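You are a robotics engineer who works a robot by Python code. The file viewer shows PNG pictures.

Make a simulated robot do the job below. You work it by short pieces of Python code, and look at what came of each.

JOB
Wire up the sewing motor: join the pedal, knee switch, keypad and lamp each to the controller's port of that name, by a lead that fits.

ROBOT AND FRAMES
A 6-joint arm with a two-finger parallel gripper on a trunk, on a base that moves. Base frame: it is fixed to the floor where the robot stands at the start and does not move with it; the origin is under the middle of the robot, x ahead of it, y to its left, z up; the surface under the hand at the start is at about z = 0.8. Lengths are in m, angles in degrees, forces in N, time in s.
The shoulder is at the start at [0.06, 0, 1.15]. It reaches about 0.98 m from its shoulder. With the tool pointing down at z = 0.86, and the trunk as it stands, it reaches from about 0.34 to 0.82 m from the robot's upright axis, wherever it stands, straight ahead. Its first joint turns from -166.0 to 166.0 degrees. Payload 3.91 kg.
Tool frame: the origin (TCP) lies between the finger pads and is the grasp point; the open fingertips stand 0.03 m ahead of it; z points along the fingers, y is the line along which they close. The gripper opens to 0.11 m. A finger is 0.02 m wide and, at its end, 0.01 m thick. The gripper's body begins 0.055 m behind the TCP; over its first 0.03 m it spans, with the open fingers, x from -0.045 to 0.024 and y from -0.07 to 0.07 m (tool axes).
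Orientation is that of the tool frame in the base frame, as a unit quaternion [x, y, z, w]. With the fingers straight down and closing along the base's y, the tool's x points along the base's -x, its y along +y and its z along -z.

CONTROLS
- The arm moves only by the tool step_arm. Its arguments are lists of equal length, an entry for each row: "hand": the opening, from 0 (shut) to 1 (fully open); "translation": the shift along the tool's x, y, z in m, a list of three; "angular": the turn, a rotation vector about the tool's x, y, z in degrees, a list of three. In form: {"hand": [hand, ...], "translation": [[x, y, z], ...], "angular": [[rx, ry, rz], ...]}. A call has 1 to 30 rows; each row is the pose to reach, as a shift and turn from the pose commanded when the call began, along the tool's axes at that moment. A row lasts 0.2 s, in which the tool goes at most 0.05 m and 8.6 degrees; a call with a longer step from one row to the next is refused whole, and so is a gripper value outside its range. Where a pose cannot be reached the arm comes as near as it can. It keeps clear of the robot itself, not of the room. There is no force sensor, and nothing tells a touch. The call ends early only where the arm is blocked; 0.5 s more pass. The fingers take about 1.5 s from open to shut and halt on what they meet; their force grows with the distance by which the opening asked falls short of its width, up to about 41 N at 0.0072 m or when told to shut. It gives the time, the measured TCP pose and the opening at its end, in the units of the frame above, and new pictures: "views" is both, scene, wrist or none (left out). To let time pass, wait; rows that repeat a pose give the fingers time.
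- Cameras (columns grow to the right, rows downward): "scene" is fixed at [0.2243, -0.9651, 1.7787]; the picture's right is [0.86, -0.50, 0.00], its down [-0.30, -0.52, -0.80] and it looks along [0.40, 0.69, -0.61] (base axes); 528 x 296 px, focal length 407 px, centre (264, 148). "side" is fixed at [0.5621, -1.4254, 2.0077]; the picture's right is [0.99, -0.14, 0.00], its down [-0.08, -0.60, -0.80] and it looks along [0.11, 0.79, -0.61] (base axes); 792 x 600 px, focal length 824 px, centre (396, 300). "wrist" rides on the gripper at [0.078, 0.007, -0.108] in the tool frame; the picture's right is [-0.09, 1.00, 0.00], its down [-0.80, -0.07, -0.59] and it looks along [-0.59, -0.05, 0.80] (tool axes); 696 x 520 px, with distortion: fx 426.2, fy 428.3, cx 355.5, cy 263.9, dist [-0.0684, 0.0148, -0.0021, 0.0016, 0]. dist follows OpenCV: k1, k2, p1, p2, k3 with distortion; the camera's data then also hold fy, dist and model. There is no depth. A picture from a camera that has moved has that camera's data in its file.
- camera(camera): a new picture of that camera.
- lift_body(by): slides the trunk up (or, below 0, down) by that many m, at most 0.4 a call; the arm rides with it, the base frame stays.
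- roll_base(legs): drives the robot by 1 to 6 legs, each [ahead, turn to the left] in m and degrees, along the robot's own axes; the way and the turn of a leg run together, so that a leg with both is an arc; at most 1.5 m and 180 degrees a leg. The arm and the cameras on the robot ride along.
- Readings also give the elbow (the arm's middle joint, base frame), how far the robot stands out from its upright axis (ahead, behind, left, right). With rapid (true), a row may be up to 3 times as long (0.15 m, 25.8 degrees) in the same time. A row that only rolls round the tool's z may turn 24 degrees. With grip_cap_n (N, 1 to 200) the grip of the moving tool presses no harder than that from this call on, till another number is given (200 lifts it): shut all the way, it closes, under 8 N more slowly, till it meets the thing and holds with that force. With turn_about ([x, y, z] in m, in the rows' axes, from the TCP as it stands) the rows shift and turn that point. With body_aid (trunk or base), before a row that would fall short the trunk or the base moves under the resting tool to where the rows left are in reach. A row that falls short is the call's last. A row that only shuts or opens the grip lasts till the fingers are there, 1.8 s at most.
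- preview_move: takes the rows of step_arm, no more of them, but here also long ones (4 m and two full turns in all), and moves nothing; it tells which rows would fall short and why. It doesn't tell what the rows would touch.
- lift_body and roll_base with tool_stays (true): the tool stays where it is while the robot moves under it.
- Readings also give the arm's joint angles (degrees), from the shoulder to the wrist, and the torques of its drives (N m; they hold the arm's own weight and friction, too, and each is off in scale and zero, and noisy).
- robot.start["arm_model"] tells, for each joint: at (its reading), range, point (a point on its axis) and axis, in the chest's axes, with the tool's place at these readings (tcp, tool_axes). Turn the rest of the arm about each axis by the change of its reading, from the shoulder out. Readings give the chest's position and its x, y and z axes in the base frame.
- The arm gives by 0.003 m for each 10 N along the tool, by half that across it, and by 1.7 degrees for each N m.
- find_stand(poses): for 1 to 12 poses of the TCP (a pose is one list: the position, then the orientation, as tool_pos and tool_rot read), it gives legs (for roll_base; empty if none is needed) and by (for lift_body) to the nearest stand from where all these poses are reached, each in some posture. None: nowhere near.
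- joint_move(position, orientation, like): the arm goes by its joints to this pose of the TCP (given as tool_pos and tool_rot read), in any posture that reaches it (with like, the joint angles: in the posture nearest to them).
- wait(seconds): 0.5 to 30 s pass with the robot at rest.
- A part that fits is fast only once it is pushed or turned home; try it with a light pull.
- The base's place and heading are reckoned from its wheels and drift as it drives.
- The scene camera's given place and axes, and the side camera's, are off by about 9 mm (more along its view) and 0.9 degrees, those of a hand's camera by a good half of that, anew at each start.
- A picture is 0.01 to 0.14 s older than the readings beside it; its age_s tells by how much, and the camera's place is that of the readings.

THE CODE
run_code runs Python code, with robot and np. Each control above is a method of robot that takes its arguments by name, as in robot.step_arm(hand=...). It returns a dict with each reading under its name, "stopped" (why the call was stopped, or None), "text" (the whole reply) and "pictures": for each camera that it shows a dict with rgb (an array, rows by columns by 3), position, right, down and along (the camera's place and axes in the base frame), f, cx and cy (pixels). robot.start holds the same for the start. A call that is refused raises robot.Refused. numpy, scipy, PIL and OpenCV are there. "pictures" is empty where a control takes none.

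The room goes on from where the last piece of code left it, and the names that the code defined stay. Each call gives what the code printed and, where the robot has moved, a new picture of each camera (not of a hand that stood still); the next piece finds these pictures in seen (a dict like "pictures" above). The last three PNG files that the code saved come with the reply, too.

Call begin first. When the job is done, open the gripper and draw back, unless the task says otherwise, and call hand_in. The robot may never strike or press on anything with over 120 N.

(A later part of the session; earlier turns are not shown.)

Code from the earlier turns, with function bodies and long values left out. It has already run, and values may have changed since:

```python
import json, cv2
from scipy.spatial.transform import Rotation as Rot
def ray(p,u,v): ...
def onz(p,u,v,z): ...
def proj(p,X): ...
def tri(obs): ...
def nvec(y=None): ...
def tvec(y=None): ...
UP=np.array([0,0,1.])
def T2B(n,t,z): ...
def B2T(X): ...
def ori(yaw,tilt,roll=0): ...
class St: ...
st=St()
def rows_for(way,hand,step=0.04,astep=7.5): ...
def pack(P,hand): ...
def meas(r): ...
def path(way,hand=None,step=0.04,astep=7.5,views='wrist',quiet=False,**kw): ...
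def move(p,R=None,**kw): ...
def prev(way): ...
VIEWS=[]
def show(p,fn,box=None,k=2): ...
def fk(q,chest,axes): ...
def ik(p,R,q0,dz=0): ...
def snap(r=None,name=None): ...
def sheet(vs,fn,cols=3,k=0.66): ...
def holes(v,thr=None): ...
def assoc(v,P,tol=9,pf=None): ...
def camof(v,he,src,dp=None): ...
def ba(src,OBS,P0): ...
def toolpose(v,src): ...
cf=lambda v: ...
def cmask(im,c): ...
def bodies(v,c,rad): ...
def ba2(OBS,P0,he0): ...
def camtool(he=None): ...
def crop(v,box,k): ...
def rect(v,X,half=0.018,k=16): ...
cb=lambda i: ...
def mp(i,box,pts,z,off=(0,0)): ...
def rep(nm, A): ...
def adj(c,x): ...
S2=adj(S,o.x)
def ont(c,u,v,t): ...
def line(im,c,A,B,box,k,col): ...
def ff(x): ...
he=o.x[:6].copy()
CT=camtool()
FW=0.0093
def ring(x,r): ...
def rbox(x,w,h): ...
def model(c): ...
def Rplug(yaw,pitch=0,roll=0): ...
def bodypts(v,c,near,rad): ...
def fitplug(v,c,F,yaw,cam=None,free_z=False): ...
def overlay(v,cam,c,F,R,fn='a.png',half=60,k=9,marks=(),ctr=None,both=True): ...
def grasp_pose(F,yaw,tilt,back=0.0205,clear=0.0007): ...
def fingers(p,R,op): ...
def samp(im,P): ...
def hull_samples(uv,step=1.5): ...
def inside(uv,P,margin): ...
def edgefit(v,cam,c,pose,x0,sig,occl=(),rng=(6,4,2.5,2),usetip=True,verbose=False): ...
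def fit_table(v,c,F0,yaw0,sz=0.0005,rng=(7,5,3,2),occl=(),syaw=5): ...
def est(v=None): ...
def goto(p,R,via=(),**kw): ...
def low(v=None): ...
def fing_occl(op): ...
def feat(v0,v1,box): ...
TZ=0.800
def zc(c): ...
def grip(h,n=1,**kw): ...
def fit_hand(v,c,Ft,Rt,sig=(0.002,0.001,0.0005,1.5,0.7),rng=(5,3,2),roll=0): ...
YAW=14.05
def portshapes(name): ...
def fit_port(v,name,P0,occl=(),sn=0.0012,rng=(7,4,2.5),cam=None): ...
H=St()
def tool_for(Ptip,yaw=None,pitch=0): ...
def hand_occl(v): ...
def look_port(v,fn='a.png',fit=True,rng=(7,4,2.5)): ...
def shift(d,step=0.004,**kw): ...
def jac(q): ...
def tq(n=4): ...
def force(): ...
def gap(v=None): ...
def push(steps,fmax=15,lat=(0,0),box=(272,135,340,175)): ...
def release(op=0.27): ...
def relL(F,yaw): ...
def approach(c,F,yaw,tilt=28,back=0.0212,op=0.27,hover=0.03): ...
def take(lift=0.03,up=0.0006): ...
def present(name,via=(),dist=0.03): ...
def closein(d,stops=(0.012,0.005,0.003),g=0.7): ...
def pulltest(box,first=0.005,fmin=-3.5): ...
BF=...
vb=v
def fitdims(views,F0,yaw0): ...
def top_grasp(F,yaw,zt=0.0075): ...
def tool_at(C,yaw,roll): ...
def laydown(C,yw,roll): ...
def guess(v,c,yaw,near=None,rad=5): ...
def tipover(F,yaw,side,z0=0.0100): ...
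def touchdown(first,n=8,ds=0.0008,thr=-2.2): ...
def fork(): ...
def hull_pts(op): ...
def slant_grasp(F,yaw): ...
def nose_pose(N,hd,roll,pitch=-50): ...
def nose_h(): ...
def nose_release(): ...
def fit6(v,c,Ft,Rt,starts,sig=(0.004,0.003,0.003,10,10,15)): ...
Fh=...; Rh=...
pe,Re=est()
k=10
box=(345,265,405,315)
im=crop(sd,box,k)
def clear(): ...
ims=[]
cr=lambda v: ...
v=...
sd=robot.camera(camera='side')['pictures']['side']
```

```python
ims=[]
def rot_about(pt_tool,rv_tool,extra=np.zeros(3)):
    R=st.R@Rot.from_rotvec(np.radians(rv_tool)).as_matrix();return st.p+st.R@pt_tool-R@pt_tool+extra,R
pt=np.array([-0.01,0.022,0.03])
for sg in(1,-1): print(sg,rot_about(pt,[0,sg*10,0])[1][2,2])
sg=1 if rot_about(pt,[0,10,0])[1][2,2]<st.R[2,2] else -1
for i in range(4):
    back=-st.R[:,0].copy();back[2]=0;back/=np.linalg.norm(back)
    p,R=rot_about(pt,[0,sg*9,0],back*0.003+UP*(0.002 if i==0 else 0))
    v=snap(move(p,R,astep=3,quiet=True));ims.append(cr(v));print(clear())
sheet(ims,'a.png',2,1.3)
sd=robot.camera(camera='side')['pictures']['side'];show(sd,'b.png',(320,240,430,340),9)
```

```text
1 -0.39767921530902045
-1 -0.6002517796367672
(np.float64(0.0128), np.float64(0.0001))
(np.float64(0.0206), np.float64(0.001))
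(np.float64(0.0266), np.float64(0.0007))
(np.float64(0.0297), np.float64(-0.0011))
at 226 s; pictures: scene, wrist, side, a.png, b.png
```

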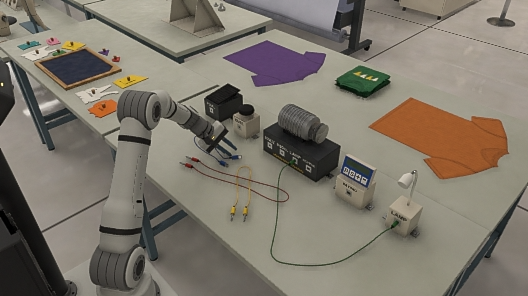

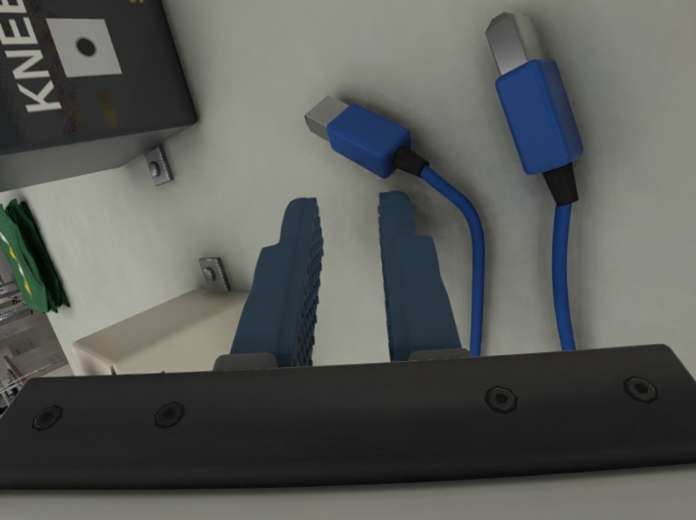

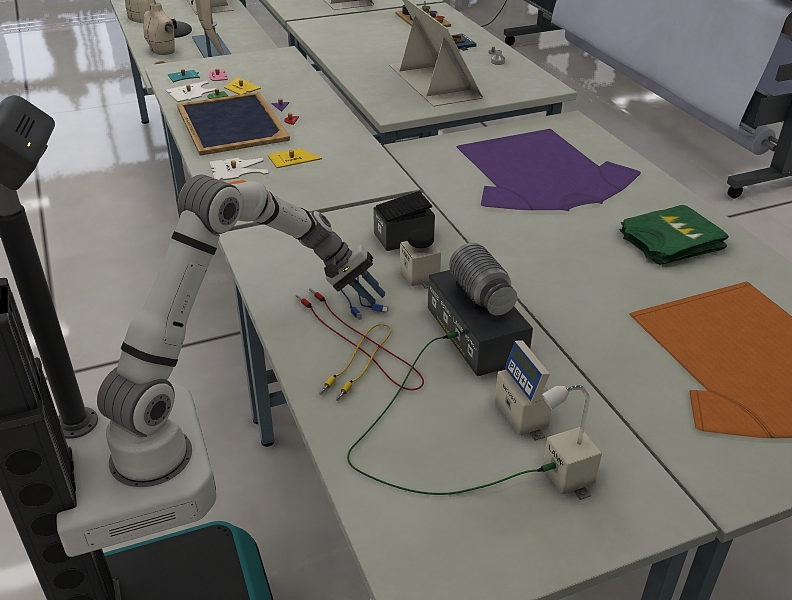

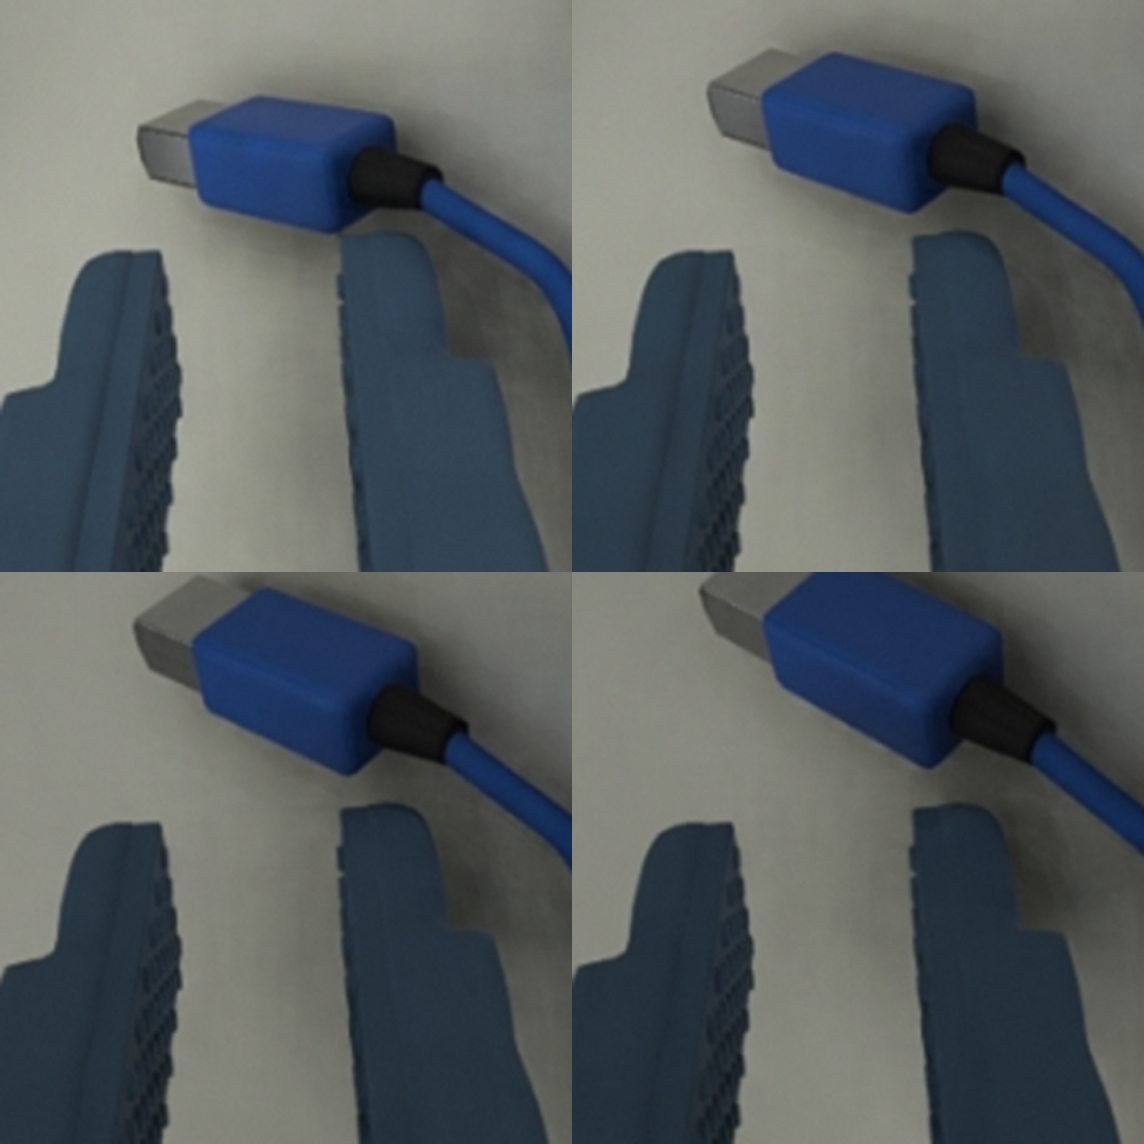

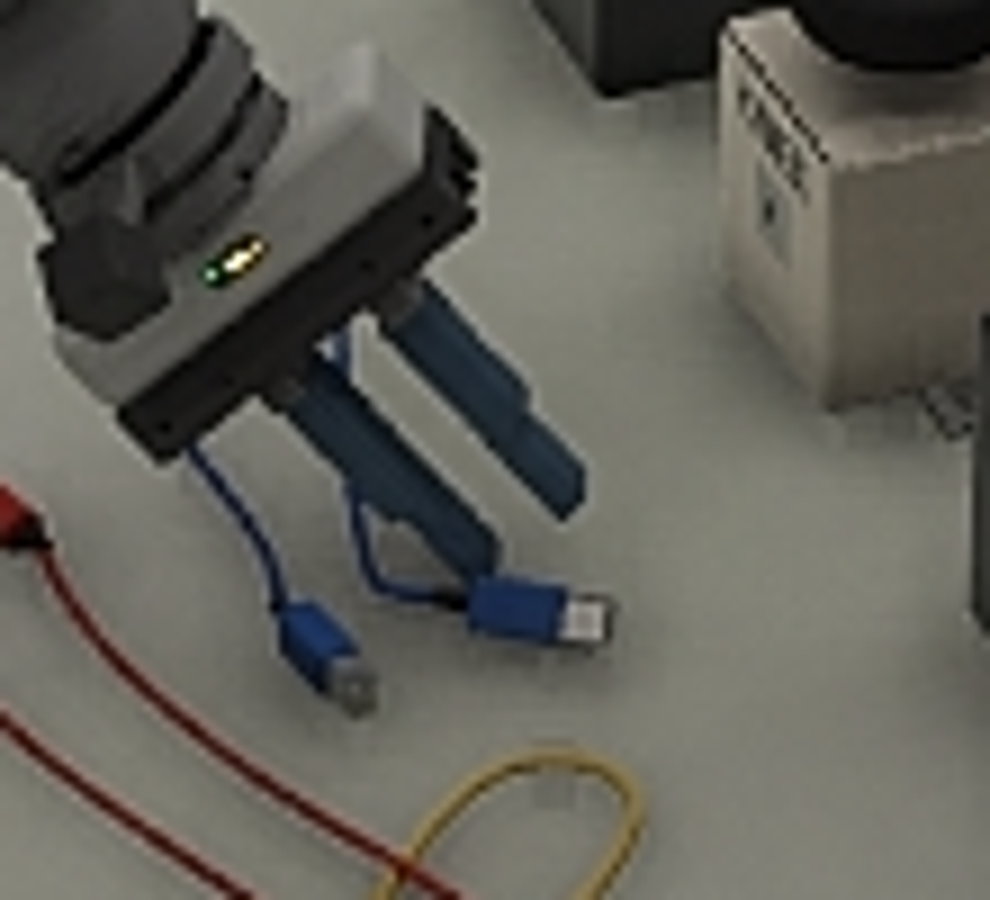

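```python
F1,y1=BF['b1'];F1=F1.copy();F1[2]=zc('blu')
sel=[]
for u in VIEWS:
    cam=camof(u,he,'avg');uv=proj(cam,F1-nvec(y1)*0.005)[0];pe,Re=est(u)
    if u['i']>vb['i'] and 20<uv[0]<676 and 25<uv[1]<200 and (F1-cam['position'])@cam['along']>0.05: sel.append((u['i'],round(np.degrees(np.arcsin(Re[2,1])))))
print(sel)
def fitroll(u,F1,y1,c='blu'):
    cam=camof(u,he,'avg');best=None
    for r0 in(-30,-15,0,15,30):
        pose=lambda x:(F1+x[:3],Rplug(y1+x[3],0,x[4]))
        try:x,e,n=edgefit(u,cam,c,pose,np.array([0,0,0,0,r0]),[0.004,0.004,0.002,5,20],rng=(8,5,3,2),usetip=False)
        except Exception: continue
        if best is None or e/n<best[0]: best=(e/n,x,e,n)
    return best[1:]
pick=[]
for tgt in(0,52,46,-40):
    c_=[i for i,a in sel if abs(a-tgt)<=1]
    if c_: pick+= [c_[0],c_[-1]]
ims=[]
for i in pick:
    x,e,n=fitroll(VIEWS[i],F1,y1);print(i,dict(sel)[i],(x[:3]*1000).round(1),x[3:].round(1),round(e,2),n)
    ims.append(overlay(VIEWS[i],camof(VIEWS[i],he,'avg'),'blu',F1+x[:3],Rplug(y1+x[3],0,x[4]),None,half=70,k=3,both=False))
sheet(ims,'a.png',3,1)
```

```text
[(116, 0), (117, 0), (118, 0), (119, 0), (120, 0), (121, 0), (123, 0), (124, 0), (125, 0), (126, 0), (127, 0), (128, 0), (129, 0), (130, 0), (131, 0), (132, 0), (133, 0), (134, 0), (135, 0), (136, 0), (137, 0), (138, 0), (139, 0), (140, 0), (141, 0), (142, 46), (143, 46), (144, 46), (145, 46), (146, 46), (147, 46), (148, 46), (149, 46), (150, 46), (151, 46), (152, 46), (153, 46), (154, 46), (155, 46), (156, 0), (157, 0), (158, 0), (159, 0), (160, 0), (161, 0), (162, -40), (163, -39), (164, -39), (165, -39), (166, -39), (167, -39), (168, -39), (169, -40), (170, -40), (171, -40), (172, -40), (173, -40), (174, -40), (175, -40), (176, -40), (177, -40), (178, -40), (179, -40), (180, -40), (181, -40),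 (182, -39), (183, -40), (184, -40), (185, -40)]
116 0 [-0.4  2.2  3.8] [0.1 0. ] 0.06 92
161 0 [-0.1  1.2  1.1] [1.5 0.3] 0.12 125
142 46 [-0.6 -1.8  5.7] [ 0.8 41.1] 0.08 130
155 46 [-0.2  1.3  0.8] [ 1.4 -1.5] 0.13 105
162 -40 [-0.6  1.7  4.6] [ 2.7 -4.9] 0.06 117
185 -40 [-0.6 -0.5  3.5] [4.1 2.8] 0.08 156
at 226 s; pictures: a.png
```

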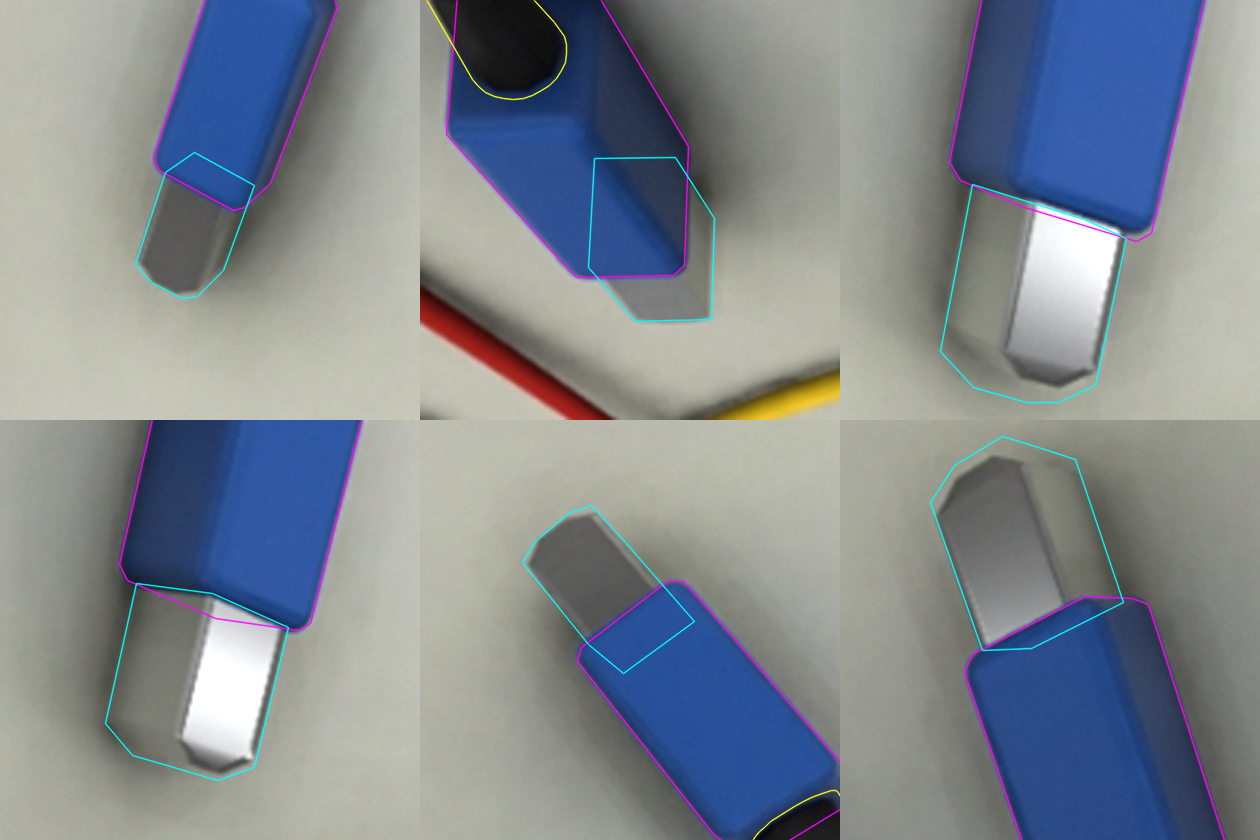

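```python
r=path([(st.p-st.R[:,2]*0.01+UP*0.03,st.R),(T2B(0.73,0.06,0.93),ori(YAW-80,-5))],hand=0.9,step=0.015,astep=5);va=snap(r)
st.last=robot.wait(seconds=10);v=snap()
sheet([va,v],'a.png',2,1);print(feat(va,v,(330,215,450,290)))
```

```text
at [0.7278 0.0588 0.9297] err mm [-2.167  -1.2247 -0.3   ] deg [-0.11 -0.01 -0.03] open 0.0989 q [-28.6, 36.5, 0.0, 69.5, 5.0, 72.5, 106.2]
[-1.0451 -0.4222]
at 244 s; pictures: scene, wrist, side, a.png
```

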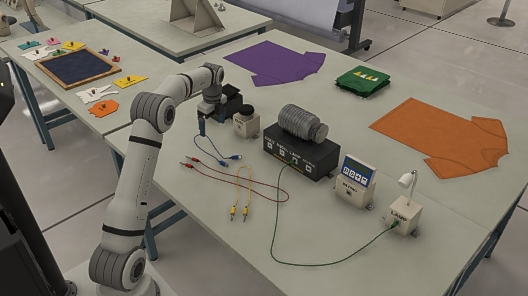

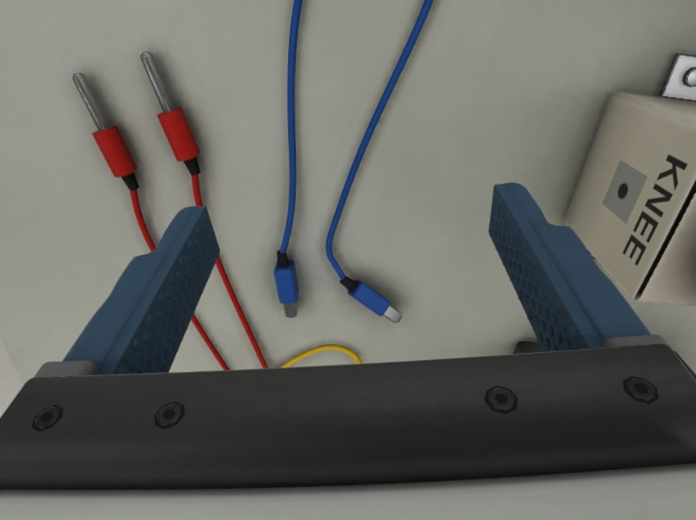

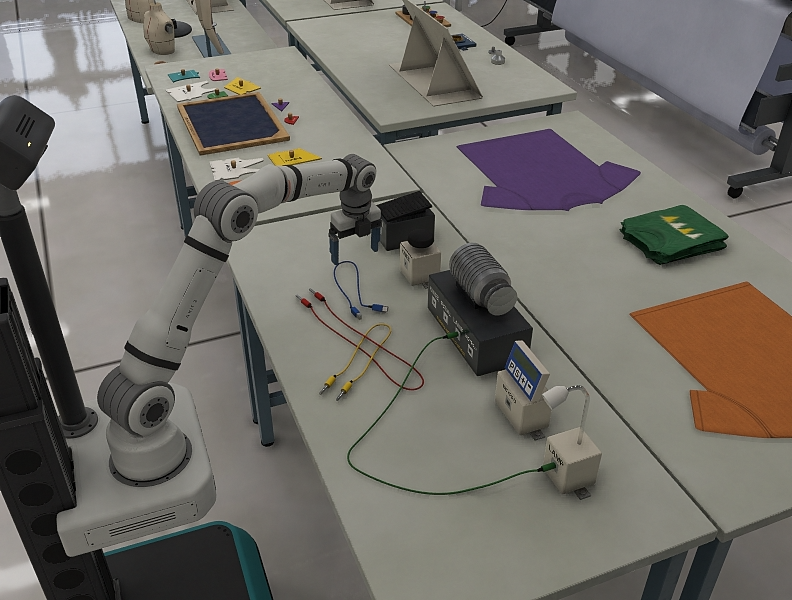

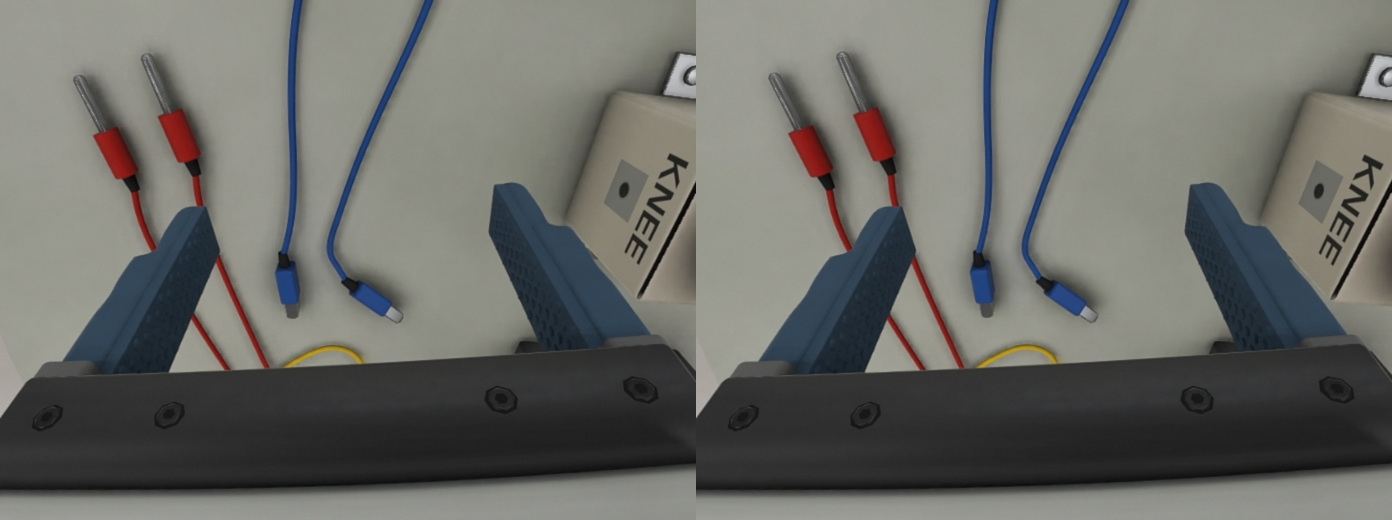

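```python
def trace(c,pts,z=0.802):
    X=np.array([B2T(onz(c,u,v_,z)) for u,v_ in pts]);return X,np.linalg.norm(np.diff(X,axis=0),axis=1).sum()
sidept=lambda L:[(250+a/3-.33,170+b/3-.33) for a,b in L]
X,Lb=trace(S2,sidept([(305,407),(297,387),(270,360),(240,330),(222,302),(224,281),(245,271),(272,275),(295,293),(320,327),(341,365),(352,393)]));print('blue',Lb)
X,Ly=trace(S2,sidept([(258,616),(285,596),(310,555),(335,510),(362,475),(390,462),(415,468),(423,484),(405,512),(378,545),(355,585),(333,617),(308,632)]));print('yellow',Ly)
X,Lr=trace(S2,sidept([(185,412),(205,442),(260,485),(330,535),(380,585),(430,637),(470,657),(505,655),(521,635),(505,603),(450,565),(390,527),(330,492),(270,450),(240,418),(227,394)]));print('red',Lr)
v=VIEWS[-1]
F0=guess(v,'blu',YAW-28,T2B(0.75,-0.035,0.8));F,yaw=fit_table(v,'blu',F0,YAW-28,sz=0.00005,syaw=12)
_=overlay(v,camof(v,he,'avg'),'blu',F,Rplug(yaw),k=6)
H.Ft=np.array([-0.012,0,0.0343]);H.Rt=ori(0,0).T@Rplug(0)
def boot_pose(B,yaw,pitch,roll=0):
    R=Rplug(yaw,pitch,roll)@H.Rt.T;return B-R@(H.Ft-H.Rt[:,0]*0.0345),R
q=np.array(st.last['joint angles'])
for B,h,pt_,ro in [((0.73,-0.02,0.85),-25,0,0),((0.73,0.02,1.0),0,25,0),((0.72,0.03,1.15),0,50,0),((0.72,0.03,1.28),0,55,0),((0.72,-0.05,1.18),0,50,0),((0.72,-0.15,1.08),0,35,0),((0.725,-0.25,0.98),-10,20,0),((0.735,-0.32,0.90),-30,10,15),((0.75,-0.36,0.85),-45,0,35),((0.755,-0.37,0.82),-50,0,46)]:
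    q,c=ik(*boot_pose(T2B(*B),YAW+h,pt_,ro),q);print(B,q.round(0),round(c,6))
```

```text
blue 0.4365201316703226
yellow 0.44157194573122116
red 0.7938167936227826
fit: d mm [-1.6312 -0.2323  0.0001] yaw rel -26.2 med res 0.57 n 41 F [ 0.7584 -0.0464  0.8074]
(0.73, -0.02, 0.85) [-22.  36.   0.  77.  -0.  67.  46.] 0.0
(0.73, 0.02, 1.0) [-31.  21.   0.  80. -14.  58.  35.] 0.0
(0.72, 0.03, 1.15) [-38.  10.   0.  81. -36.  51.  50.] 0.0
(0.72, 0.03, 1.28) [-39.  12.   0.  59. -34.  64.  40.] 0.0
(0.72, -0.05, 1.18) [-29.   4.   0.  84. -28.  49.  38.] 0.0
(0.72, -0.15, 1.08) [-14.   5.   0.  92. -10.  49.  17.] 0.0
(0.725, -0.25, 0.98) [-3. 13.  0. 93. -5. 54. 14.] 0.0
(0.735, -0.32, 0.9) [11. 21.  0. 95. 15. 51.  8.] 0.0
(0.75, -0.36, 0.85) [23. 29.  0. 98. 45. 49. -8.] 0.0
(0.755, -0.37, 0.82) [ 27.  32.   0. 104.  66.  47. -27.] 0.0
at 244 s; pictures: a.png
```

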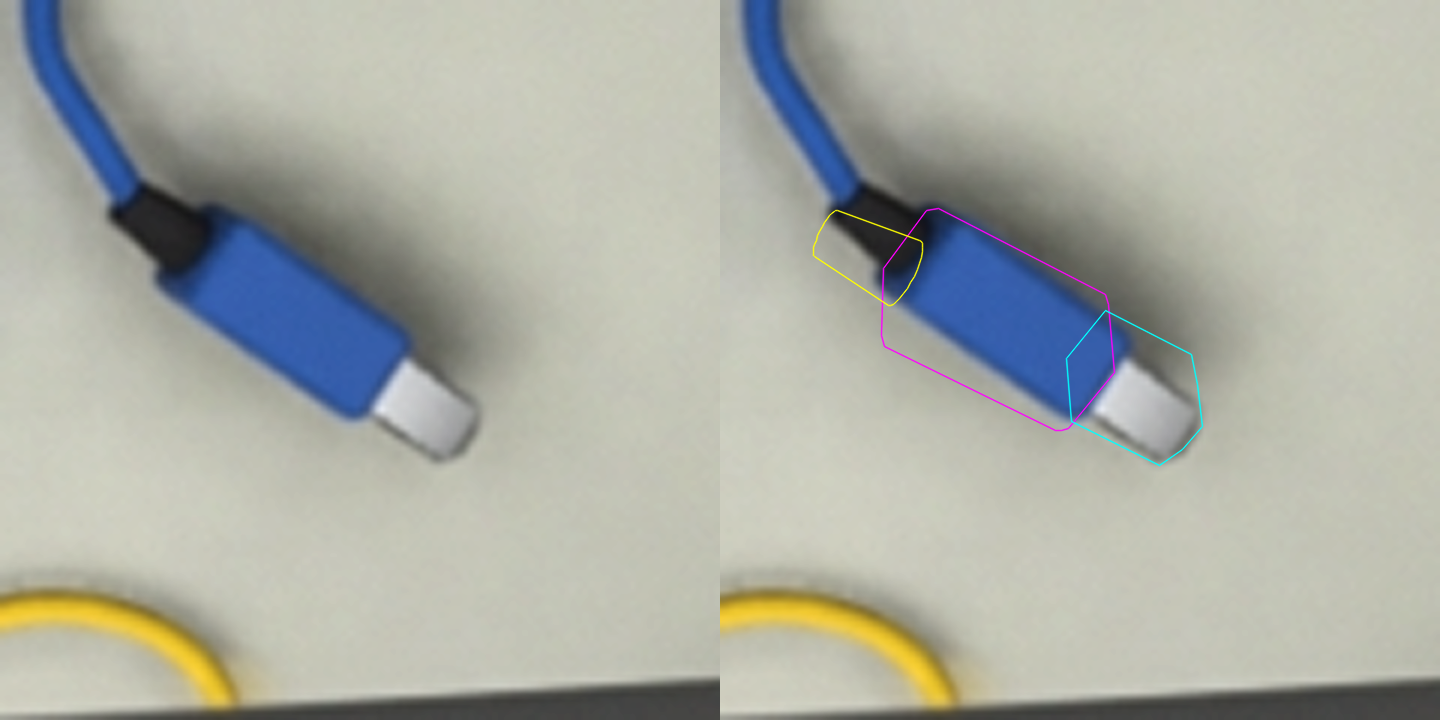

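```python
def multifit(views,c,F0,yaw0,rolls=(-60,-40,-20,0,20,40),pitch0=0):
    out=[]
    for u in views:
        cam=camof(u,he,'avg');best=None
        for r0 in rolls:
            pose=lambda x:(F0+x[:3],Rplug(yaw0+x[3],x[5],x[4]))
            try:x,e,n=edgefit(u,cam,c,pose,np.array([0,0,0,0,r0,pitch0]),[0.004,0.004,0.0005,6,15,3],rng=(8,5,3,2),usetip=False)
            except Exception: continue
            if best is None or e/n**2<best[0]: best=(e/n**2,x,e,n)
        x=best[1];print(u['i'],B2T(F0+x[:3]),'yaw',round(yaw0+x[3]-YAW,1),'roll',x[4].round(1),'pitch',x[5].round(1),round(best[2],2),best[3])
        out.append((F0+x[:3],Rplug(yaw0+x[3],x[5],x[4]),overlay(u,cam,c,F0+x[:3],Rplug(yaw0+x[3],x[5],x[4]),None,half=60,k=4)))
    sheet([o[2] for o in out],'a.png',1,1);return out
F0=F.copy();F0[2]=TZ+0.009
r=move(T2B(0.735,-0.03,0.87),ori(YAW-32,30),hand=0.6,step=0.02,astep=5);v2=snap(r)
out=multifit([v,VIEWS[185],v2],'blu',F0,YAW-32)
```

```text
at [ 0.7337 -0.0301  0.871 ] err mm [-1.256  -0.1488  1.    ] deg [-0.18 -0.35  0.18] open 0.0663 q [-31.1, 29.2, 0.0, 96.3, -38.3, 46.1, 86.9]
187 [ 0.7583 -0.0454  0.809 ] yaw -33.9 roll -25.8 pitch 0.2 0.09 53
185 [ 0.7594 -0.0454  0.8089] yaw -36.0 roll -30.5 pitch 2.6 0.11 106
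188 [ 0.7597 -0.045   0.8091] yaw -35.3 roll -31.3 pitch 1.2 0.08 77
at 247 s; pictures: scene, wrist, side, a.png
```

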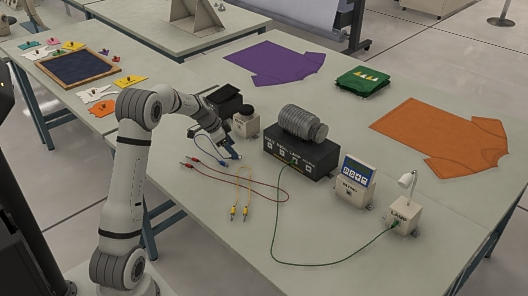

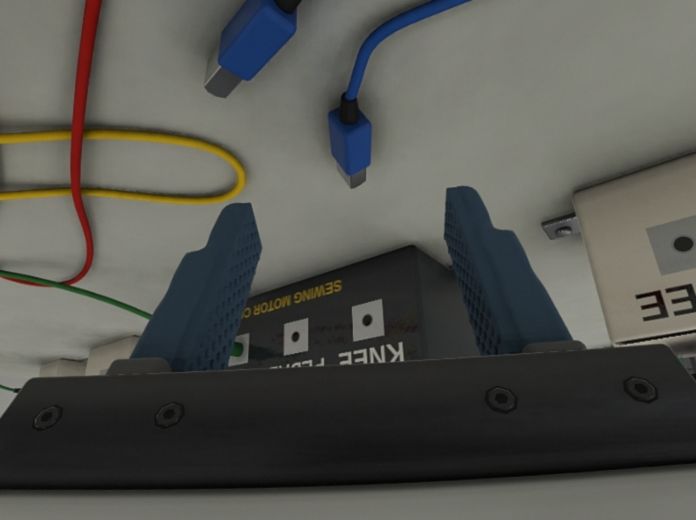

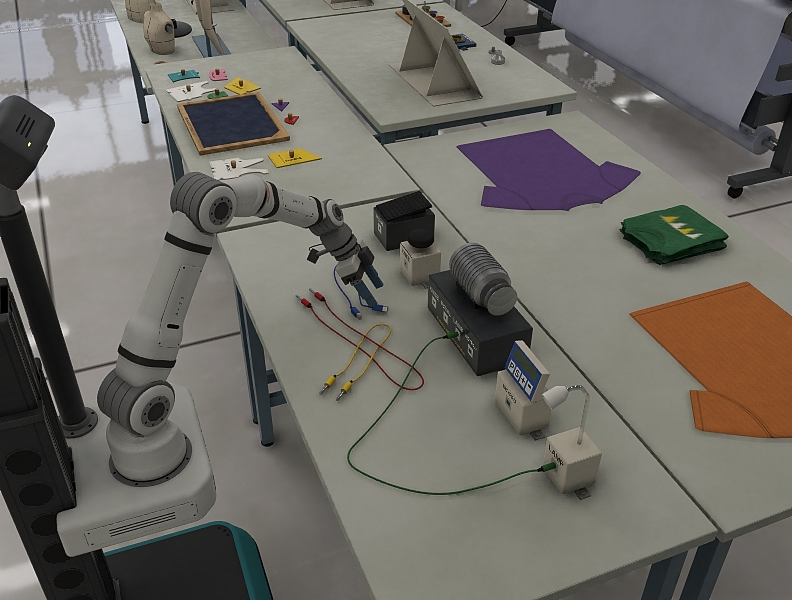

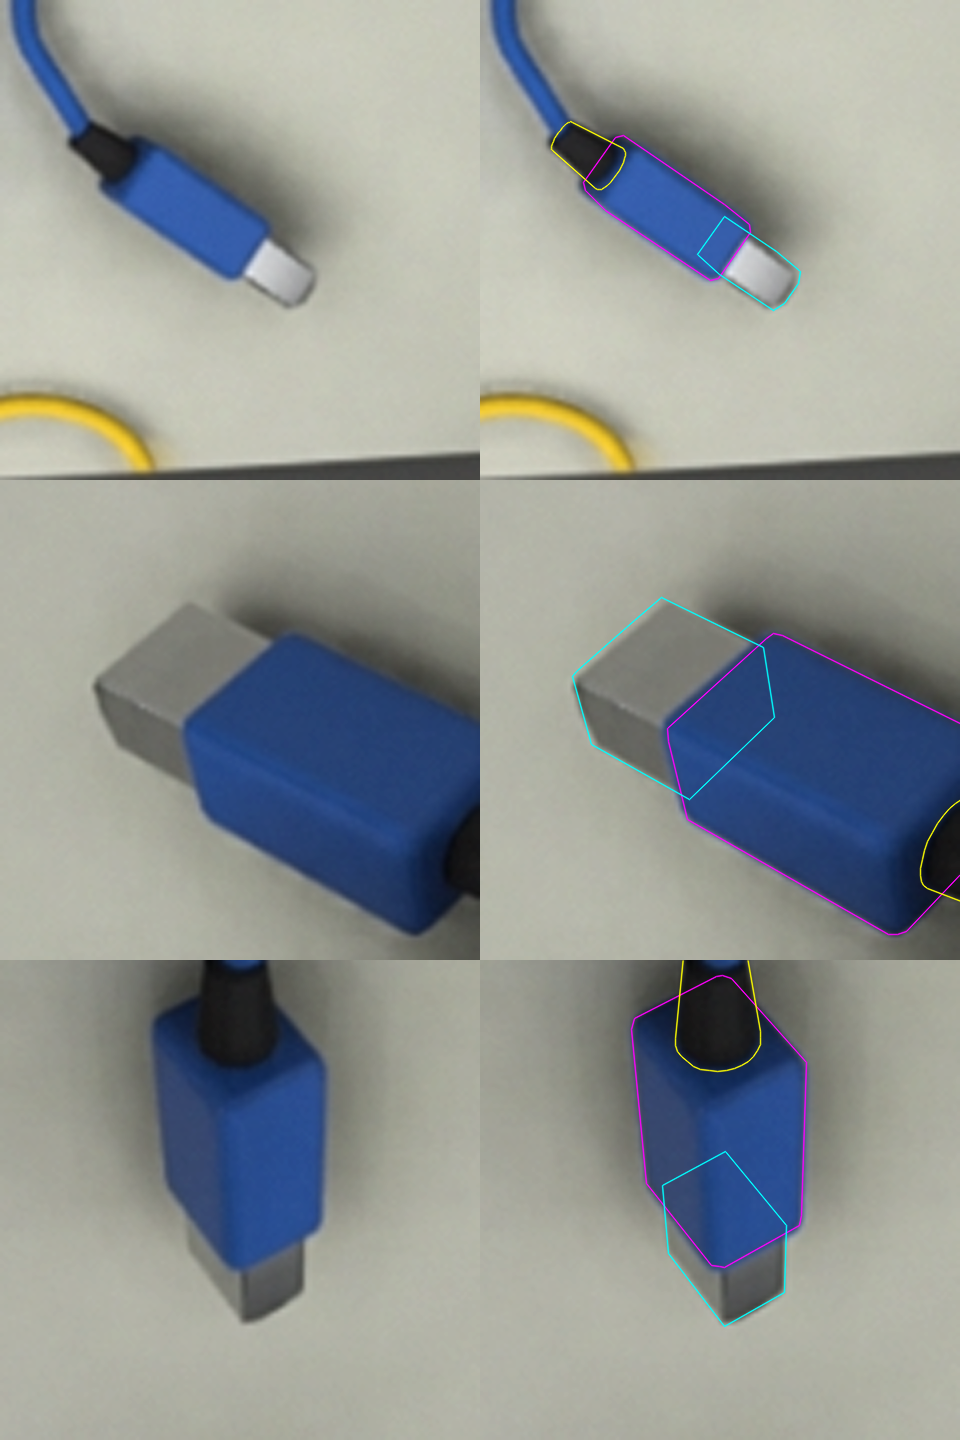

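```python
Fb=out[2][0].copy();Fb[2]=TZ+0.0091;yb=YAW-35.3
def fit_rolled(v,F0,yaw0,roll0,occl=()):
    cam=camof(v,he,'avg');pose=lambda x:(F0+x[:3],Rplug(yaw0+x[3],x[5],roll0+x[4]))
    x,e,n=edgefit(v,cam,'blu',pose,np.zeros(6),[0.004,0.004,0.0001,3,5,0.3],rng=(7,4,3,2),usetip=False,occl=occl)
    print('F',B2T(F0+x[:3]),'yaw',round(yaw0+x[3]-YAW,1),'roll',round(roll0+x[4],1),'pitch',x[5].round(1),round(e,2),n);return F0+x[:3],yaw0+x[3],roll0+x[4]
def diag_pose(F,yaw,gam,tilt,op,back=0.0215,clear=0.0006,side=0.0):
    R=ori(yaw,tilt,gam);f=nvec(yaw);ty=R[:,1];zz=np.cross(f,ty)   # zz: up within the pads' plane
    p=F-f*back-R@[FW,0,0.03]+ty*side
    lowp=min((p+R@[0.01,sg*(op/2+w),0.03])[2] for sg in(-1,1) for w in(0,0.012))
    return p+zz*(TZ+clear-lowp)/zz[2],R
rb=-31;op=0.2273
p,R=diag_pose(Fb,yb,5,28,0.025)
v=goto(p+UP*0.022,R,hand=op,step=0.01,quiet=True);Fb,yb,rb=fit_rolled(v,Fb,yb,rb)
p,R=diag_pose(Fb,yb,5,28,0.025)
v=goto(p+UP*0.014,R,step=0.006,quiet=True);Fb,yb,rb=fit_rolled(v,Fb,yb,rb,fing_occl(v['open']))
pe,Re=est();print('F in tool',Re.T@(Fb-pe)*1000)
_=overlay(v,camof(v,he,'avg'),'blu',Fb,Rplug(yb,0,rb),k=6,marks=fingers(pe,Re,v['open']))
q=np.array(st.last['joint angles']);Rt=R.T@Rplug(yb,0,rb);Ft=R.T@(Fb-p)
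for P_,h,ro in[((0.77,-0.10,0.87),-25,-45),((0.77,-0.22,0.88),-10,-70),((0.79,-0.30,0.86),0,-90),((0.863,-0.301,0.845),0,-90)]:
    Rr=Rplug(YAW+h,0,ro)@Rt.T;pp=T2B(*P_)-Rr@Ft;q,c=ik(pp,Rr,q);B=B2T(pp+hull_pts(0.018)[0]@Rr.T);print(q.round(0),round(c,6),B[:,2].min()-TZ,B[:,0].max())
```

```text
F [ 0.7603 -0.0456  0.8091] yaw -35.4 roll -31.9 pitch 0.0 0.09 78
F [ 0.7583 -0.0441  0.8091] yaw -35.7 roll -30.1 pitch 0.1 0.15 78
F in tool [-6.4541 -1.7238 44.8219]
[-26.  28.   0.  94. -35.  52.  68.] 0.0 0.11838364372505772 0.7778956156430117
[-20.  26.   0. 101. -55.  55.  53.] 0.0 0.09112990418886124 0.7711335375501002
[-15.  31.   0. 107. -81.  55.  57.] 0.0 0.038797224003346176 0.7789696792218497
[-13.  40.   0.  93. -78.  55.  51.] 0.0 0.023797224003346162 0.8519696792218496
at 250 s; pictures: scene, wrist, side, a.png
```

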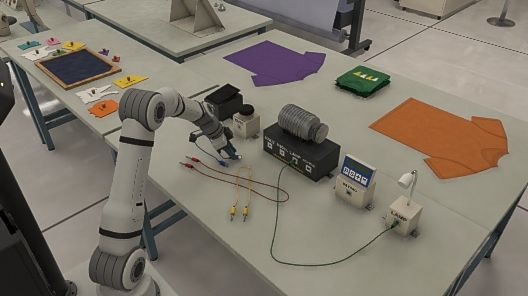

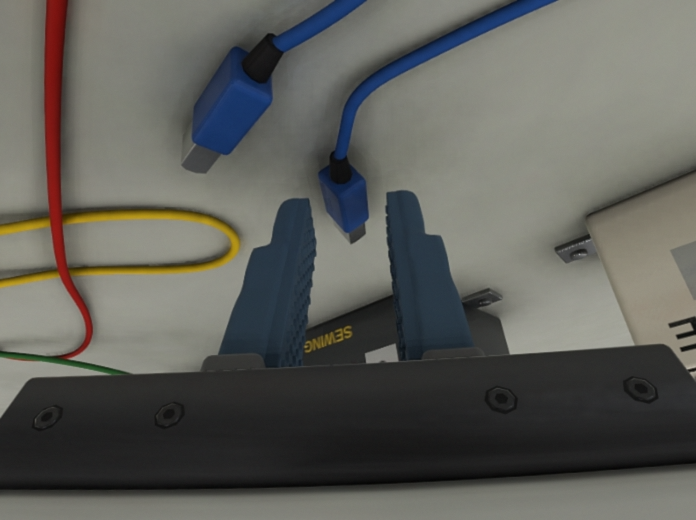

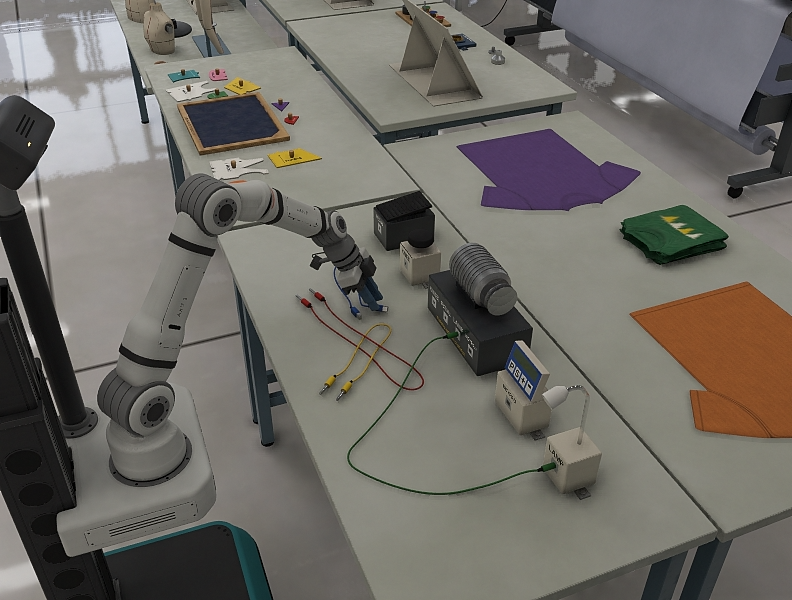

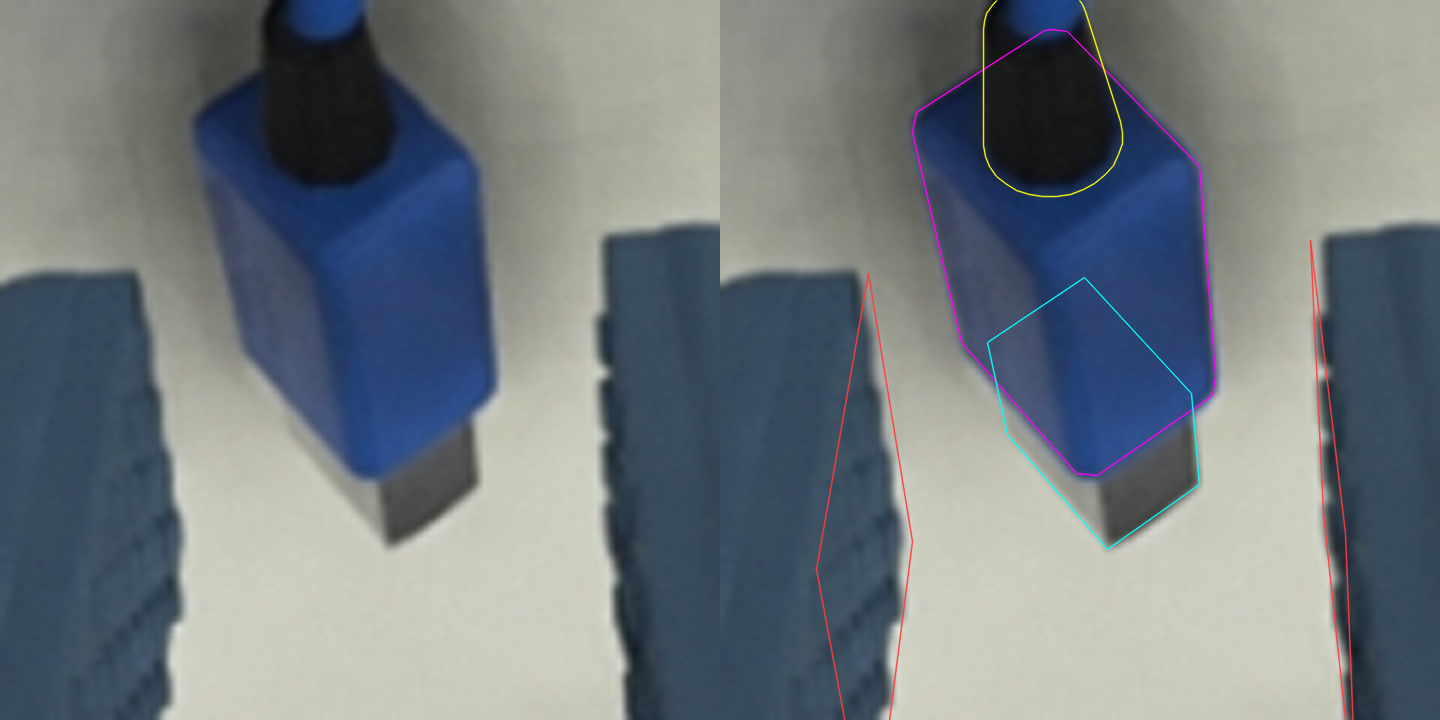

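```python
p,R=diag_pose(Fb,yb,5,28,0.025,side=0.0005)
v=goto(p+UP*0.002,R,step=0.004,quiet=True);H.Ft=np.array([0,0,0.03]);H.tq0=tq()
for i in range(7):
    v=snap(move(st.p-UP*0.0008,quiet=True));f=force();print(round(low()*1000,1),f.round(1))
    if f[2]<-2.2: break
Fb,yb,rb=fit_rolled(v,Fb,yb,rb,fing_occl(v['open']));pe,Re=est();H.Ft=Re.T@(Fb-pe);H.Rt=Re.T@Rplug(yb,0,rb);print(H.Ft*1000,relL(Fb,yb))
a=overlay(v,CT,'blu',H.Ft,H.Rt,None,k=5,marks=fingers(np.zeros(3),np.eye(3),v['open']),ctr=(351,230))
move(st.p+UP*0.0004,quiet=True);v=grip(0,grip_cap_n=12)
b=overlay(v,CT,'blu',H.Ft,H.Rt,None,k=5,ctr=(351,230));sheet([a,b],'a.png',1,1)
```

```text
3.7 [ 0.1 -0.  -0.1]
3.2 [ 0.  -0.  -0.2]
1.9 [ 1.8  0.5 -1.1]
1.6 [ 1.5  0.2 -0.9]
1.6 [ 1.6  0.3 -0.8]
1.7 [ 2.6  1.9 -5.8]
F [ 0.7582 -0.045   0.8091] yaw -35.6 roll -30.1 pitch 0.0 0.1 75
[-13.0526   0.0956  33.4393] (np.float64(0.021359938278453665), np.float64(-0.0006388387616275623), np.float64(0.0017051453770126068))
opening 0.0175 None
at 255 s; pictures: scene, wrist, side, a.png
```

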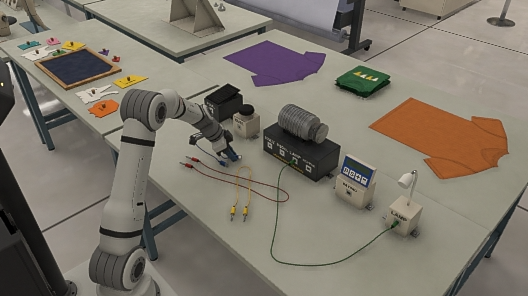

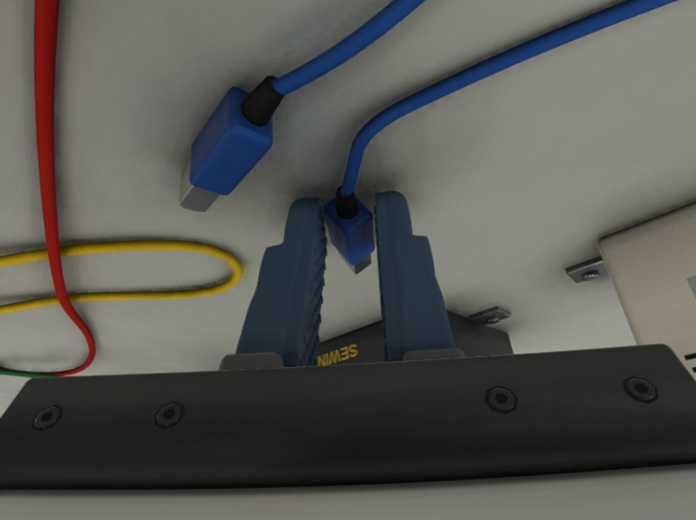

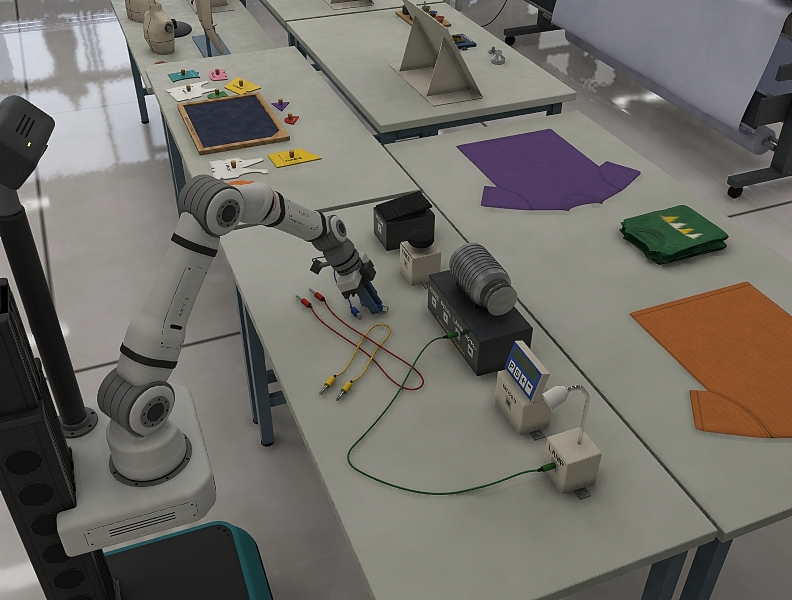

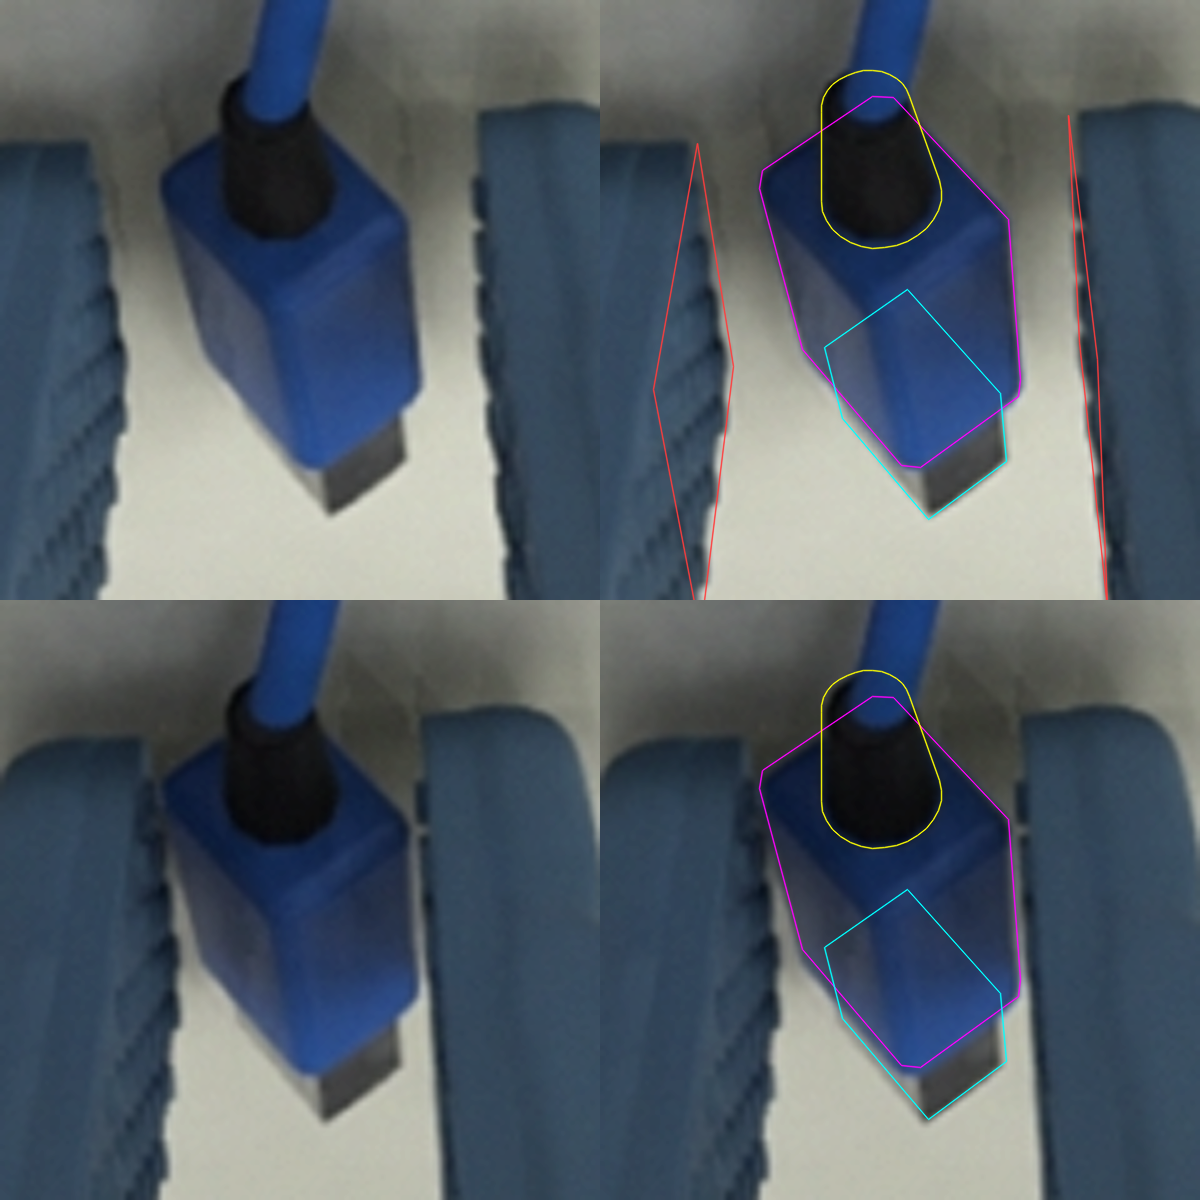

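```python
grip(0,3,grip_cap_n=200)
v=snap(move(st.p+UP*0.035,step=0.01,quiet=True))
def refit_diag(v,sig=(0.0005,0.001,0.001,1.5,1.0,4),usetip=True,rng=(4,3,2)):
    Ft,Rt=H.Ft.copy(),H.Rt.copy();pose=lambda x:(Ft+Rt@x[:3],Rt@Rplug(x[3],x[4],x[5]))
    x,e,n=edgefit(v,CT,'blu',pose,np.zeros(6),sig,occl=fing_occl(v['open']+0.0025),rng=rng,usetip=usetip)
    H.Ft,H.Rt=pose(x);print('d',(x[:3]*1000).round(2),x[3:].round(1),round(e,2),n,'Ft',H.Ft*1000,'rel',Rot.from_matrix(Rplug(0).T@ori(0,28)@H.Rt).as_euler('ZYX',degrees=True).round(1))
refit_diag(v,usetip=False)
_=overlay(v,CT,'blu',H.Ft,H.Rt,half=50,k=7,ctr=(351,232))
```

```text
opening 0.0169 None
d [ 0.41 -0.42  0.2 ] [-1.1 -0.1  0.3] 0.17 76 Ft [-13.6037  -0.128   33.2742] rel [ -0.7  -0.7 -34.9]
at 257 s; pictures: scene, wrist, side, a.png
```

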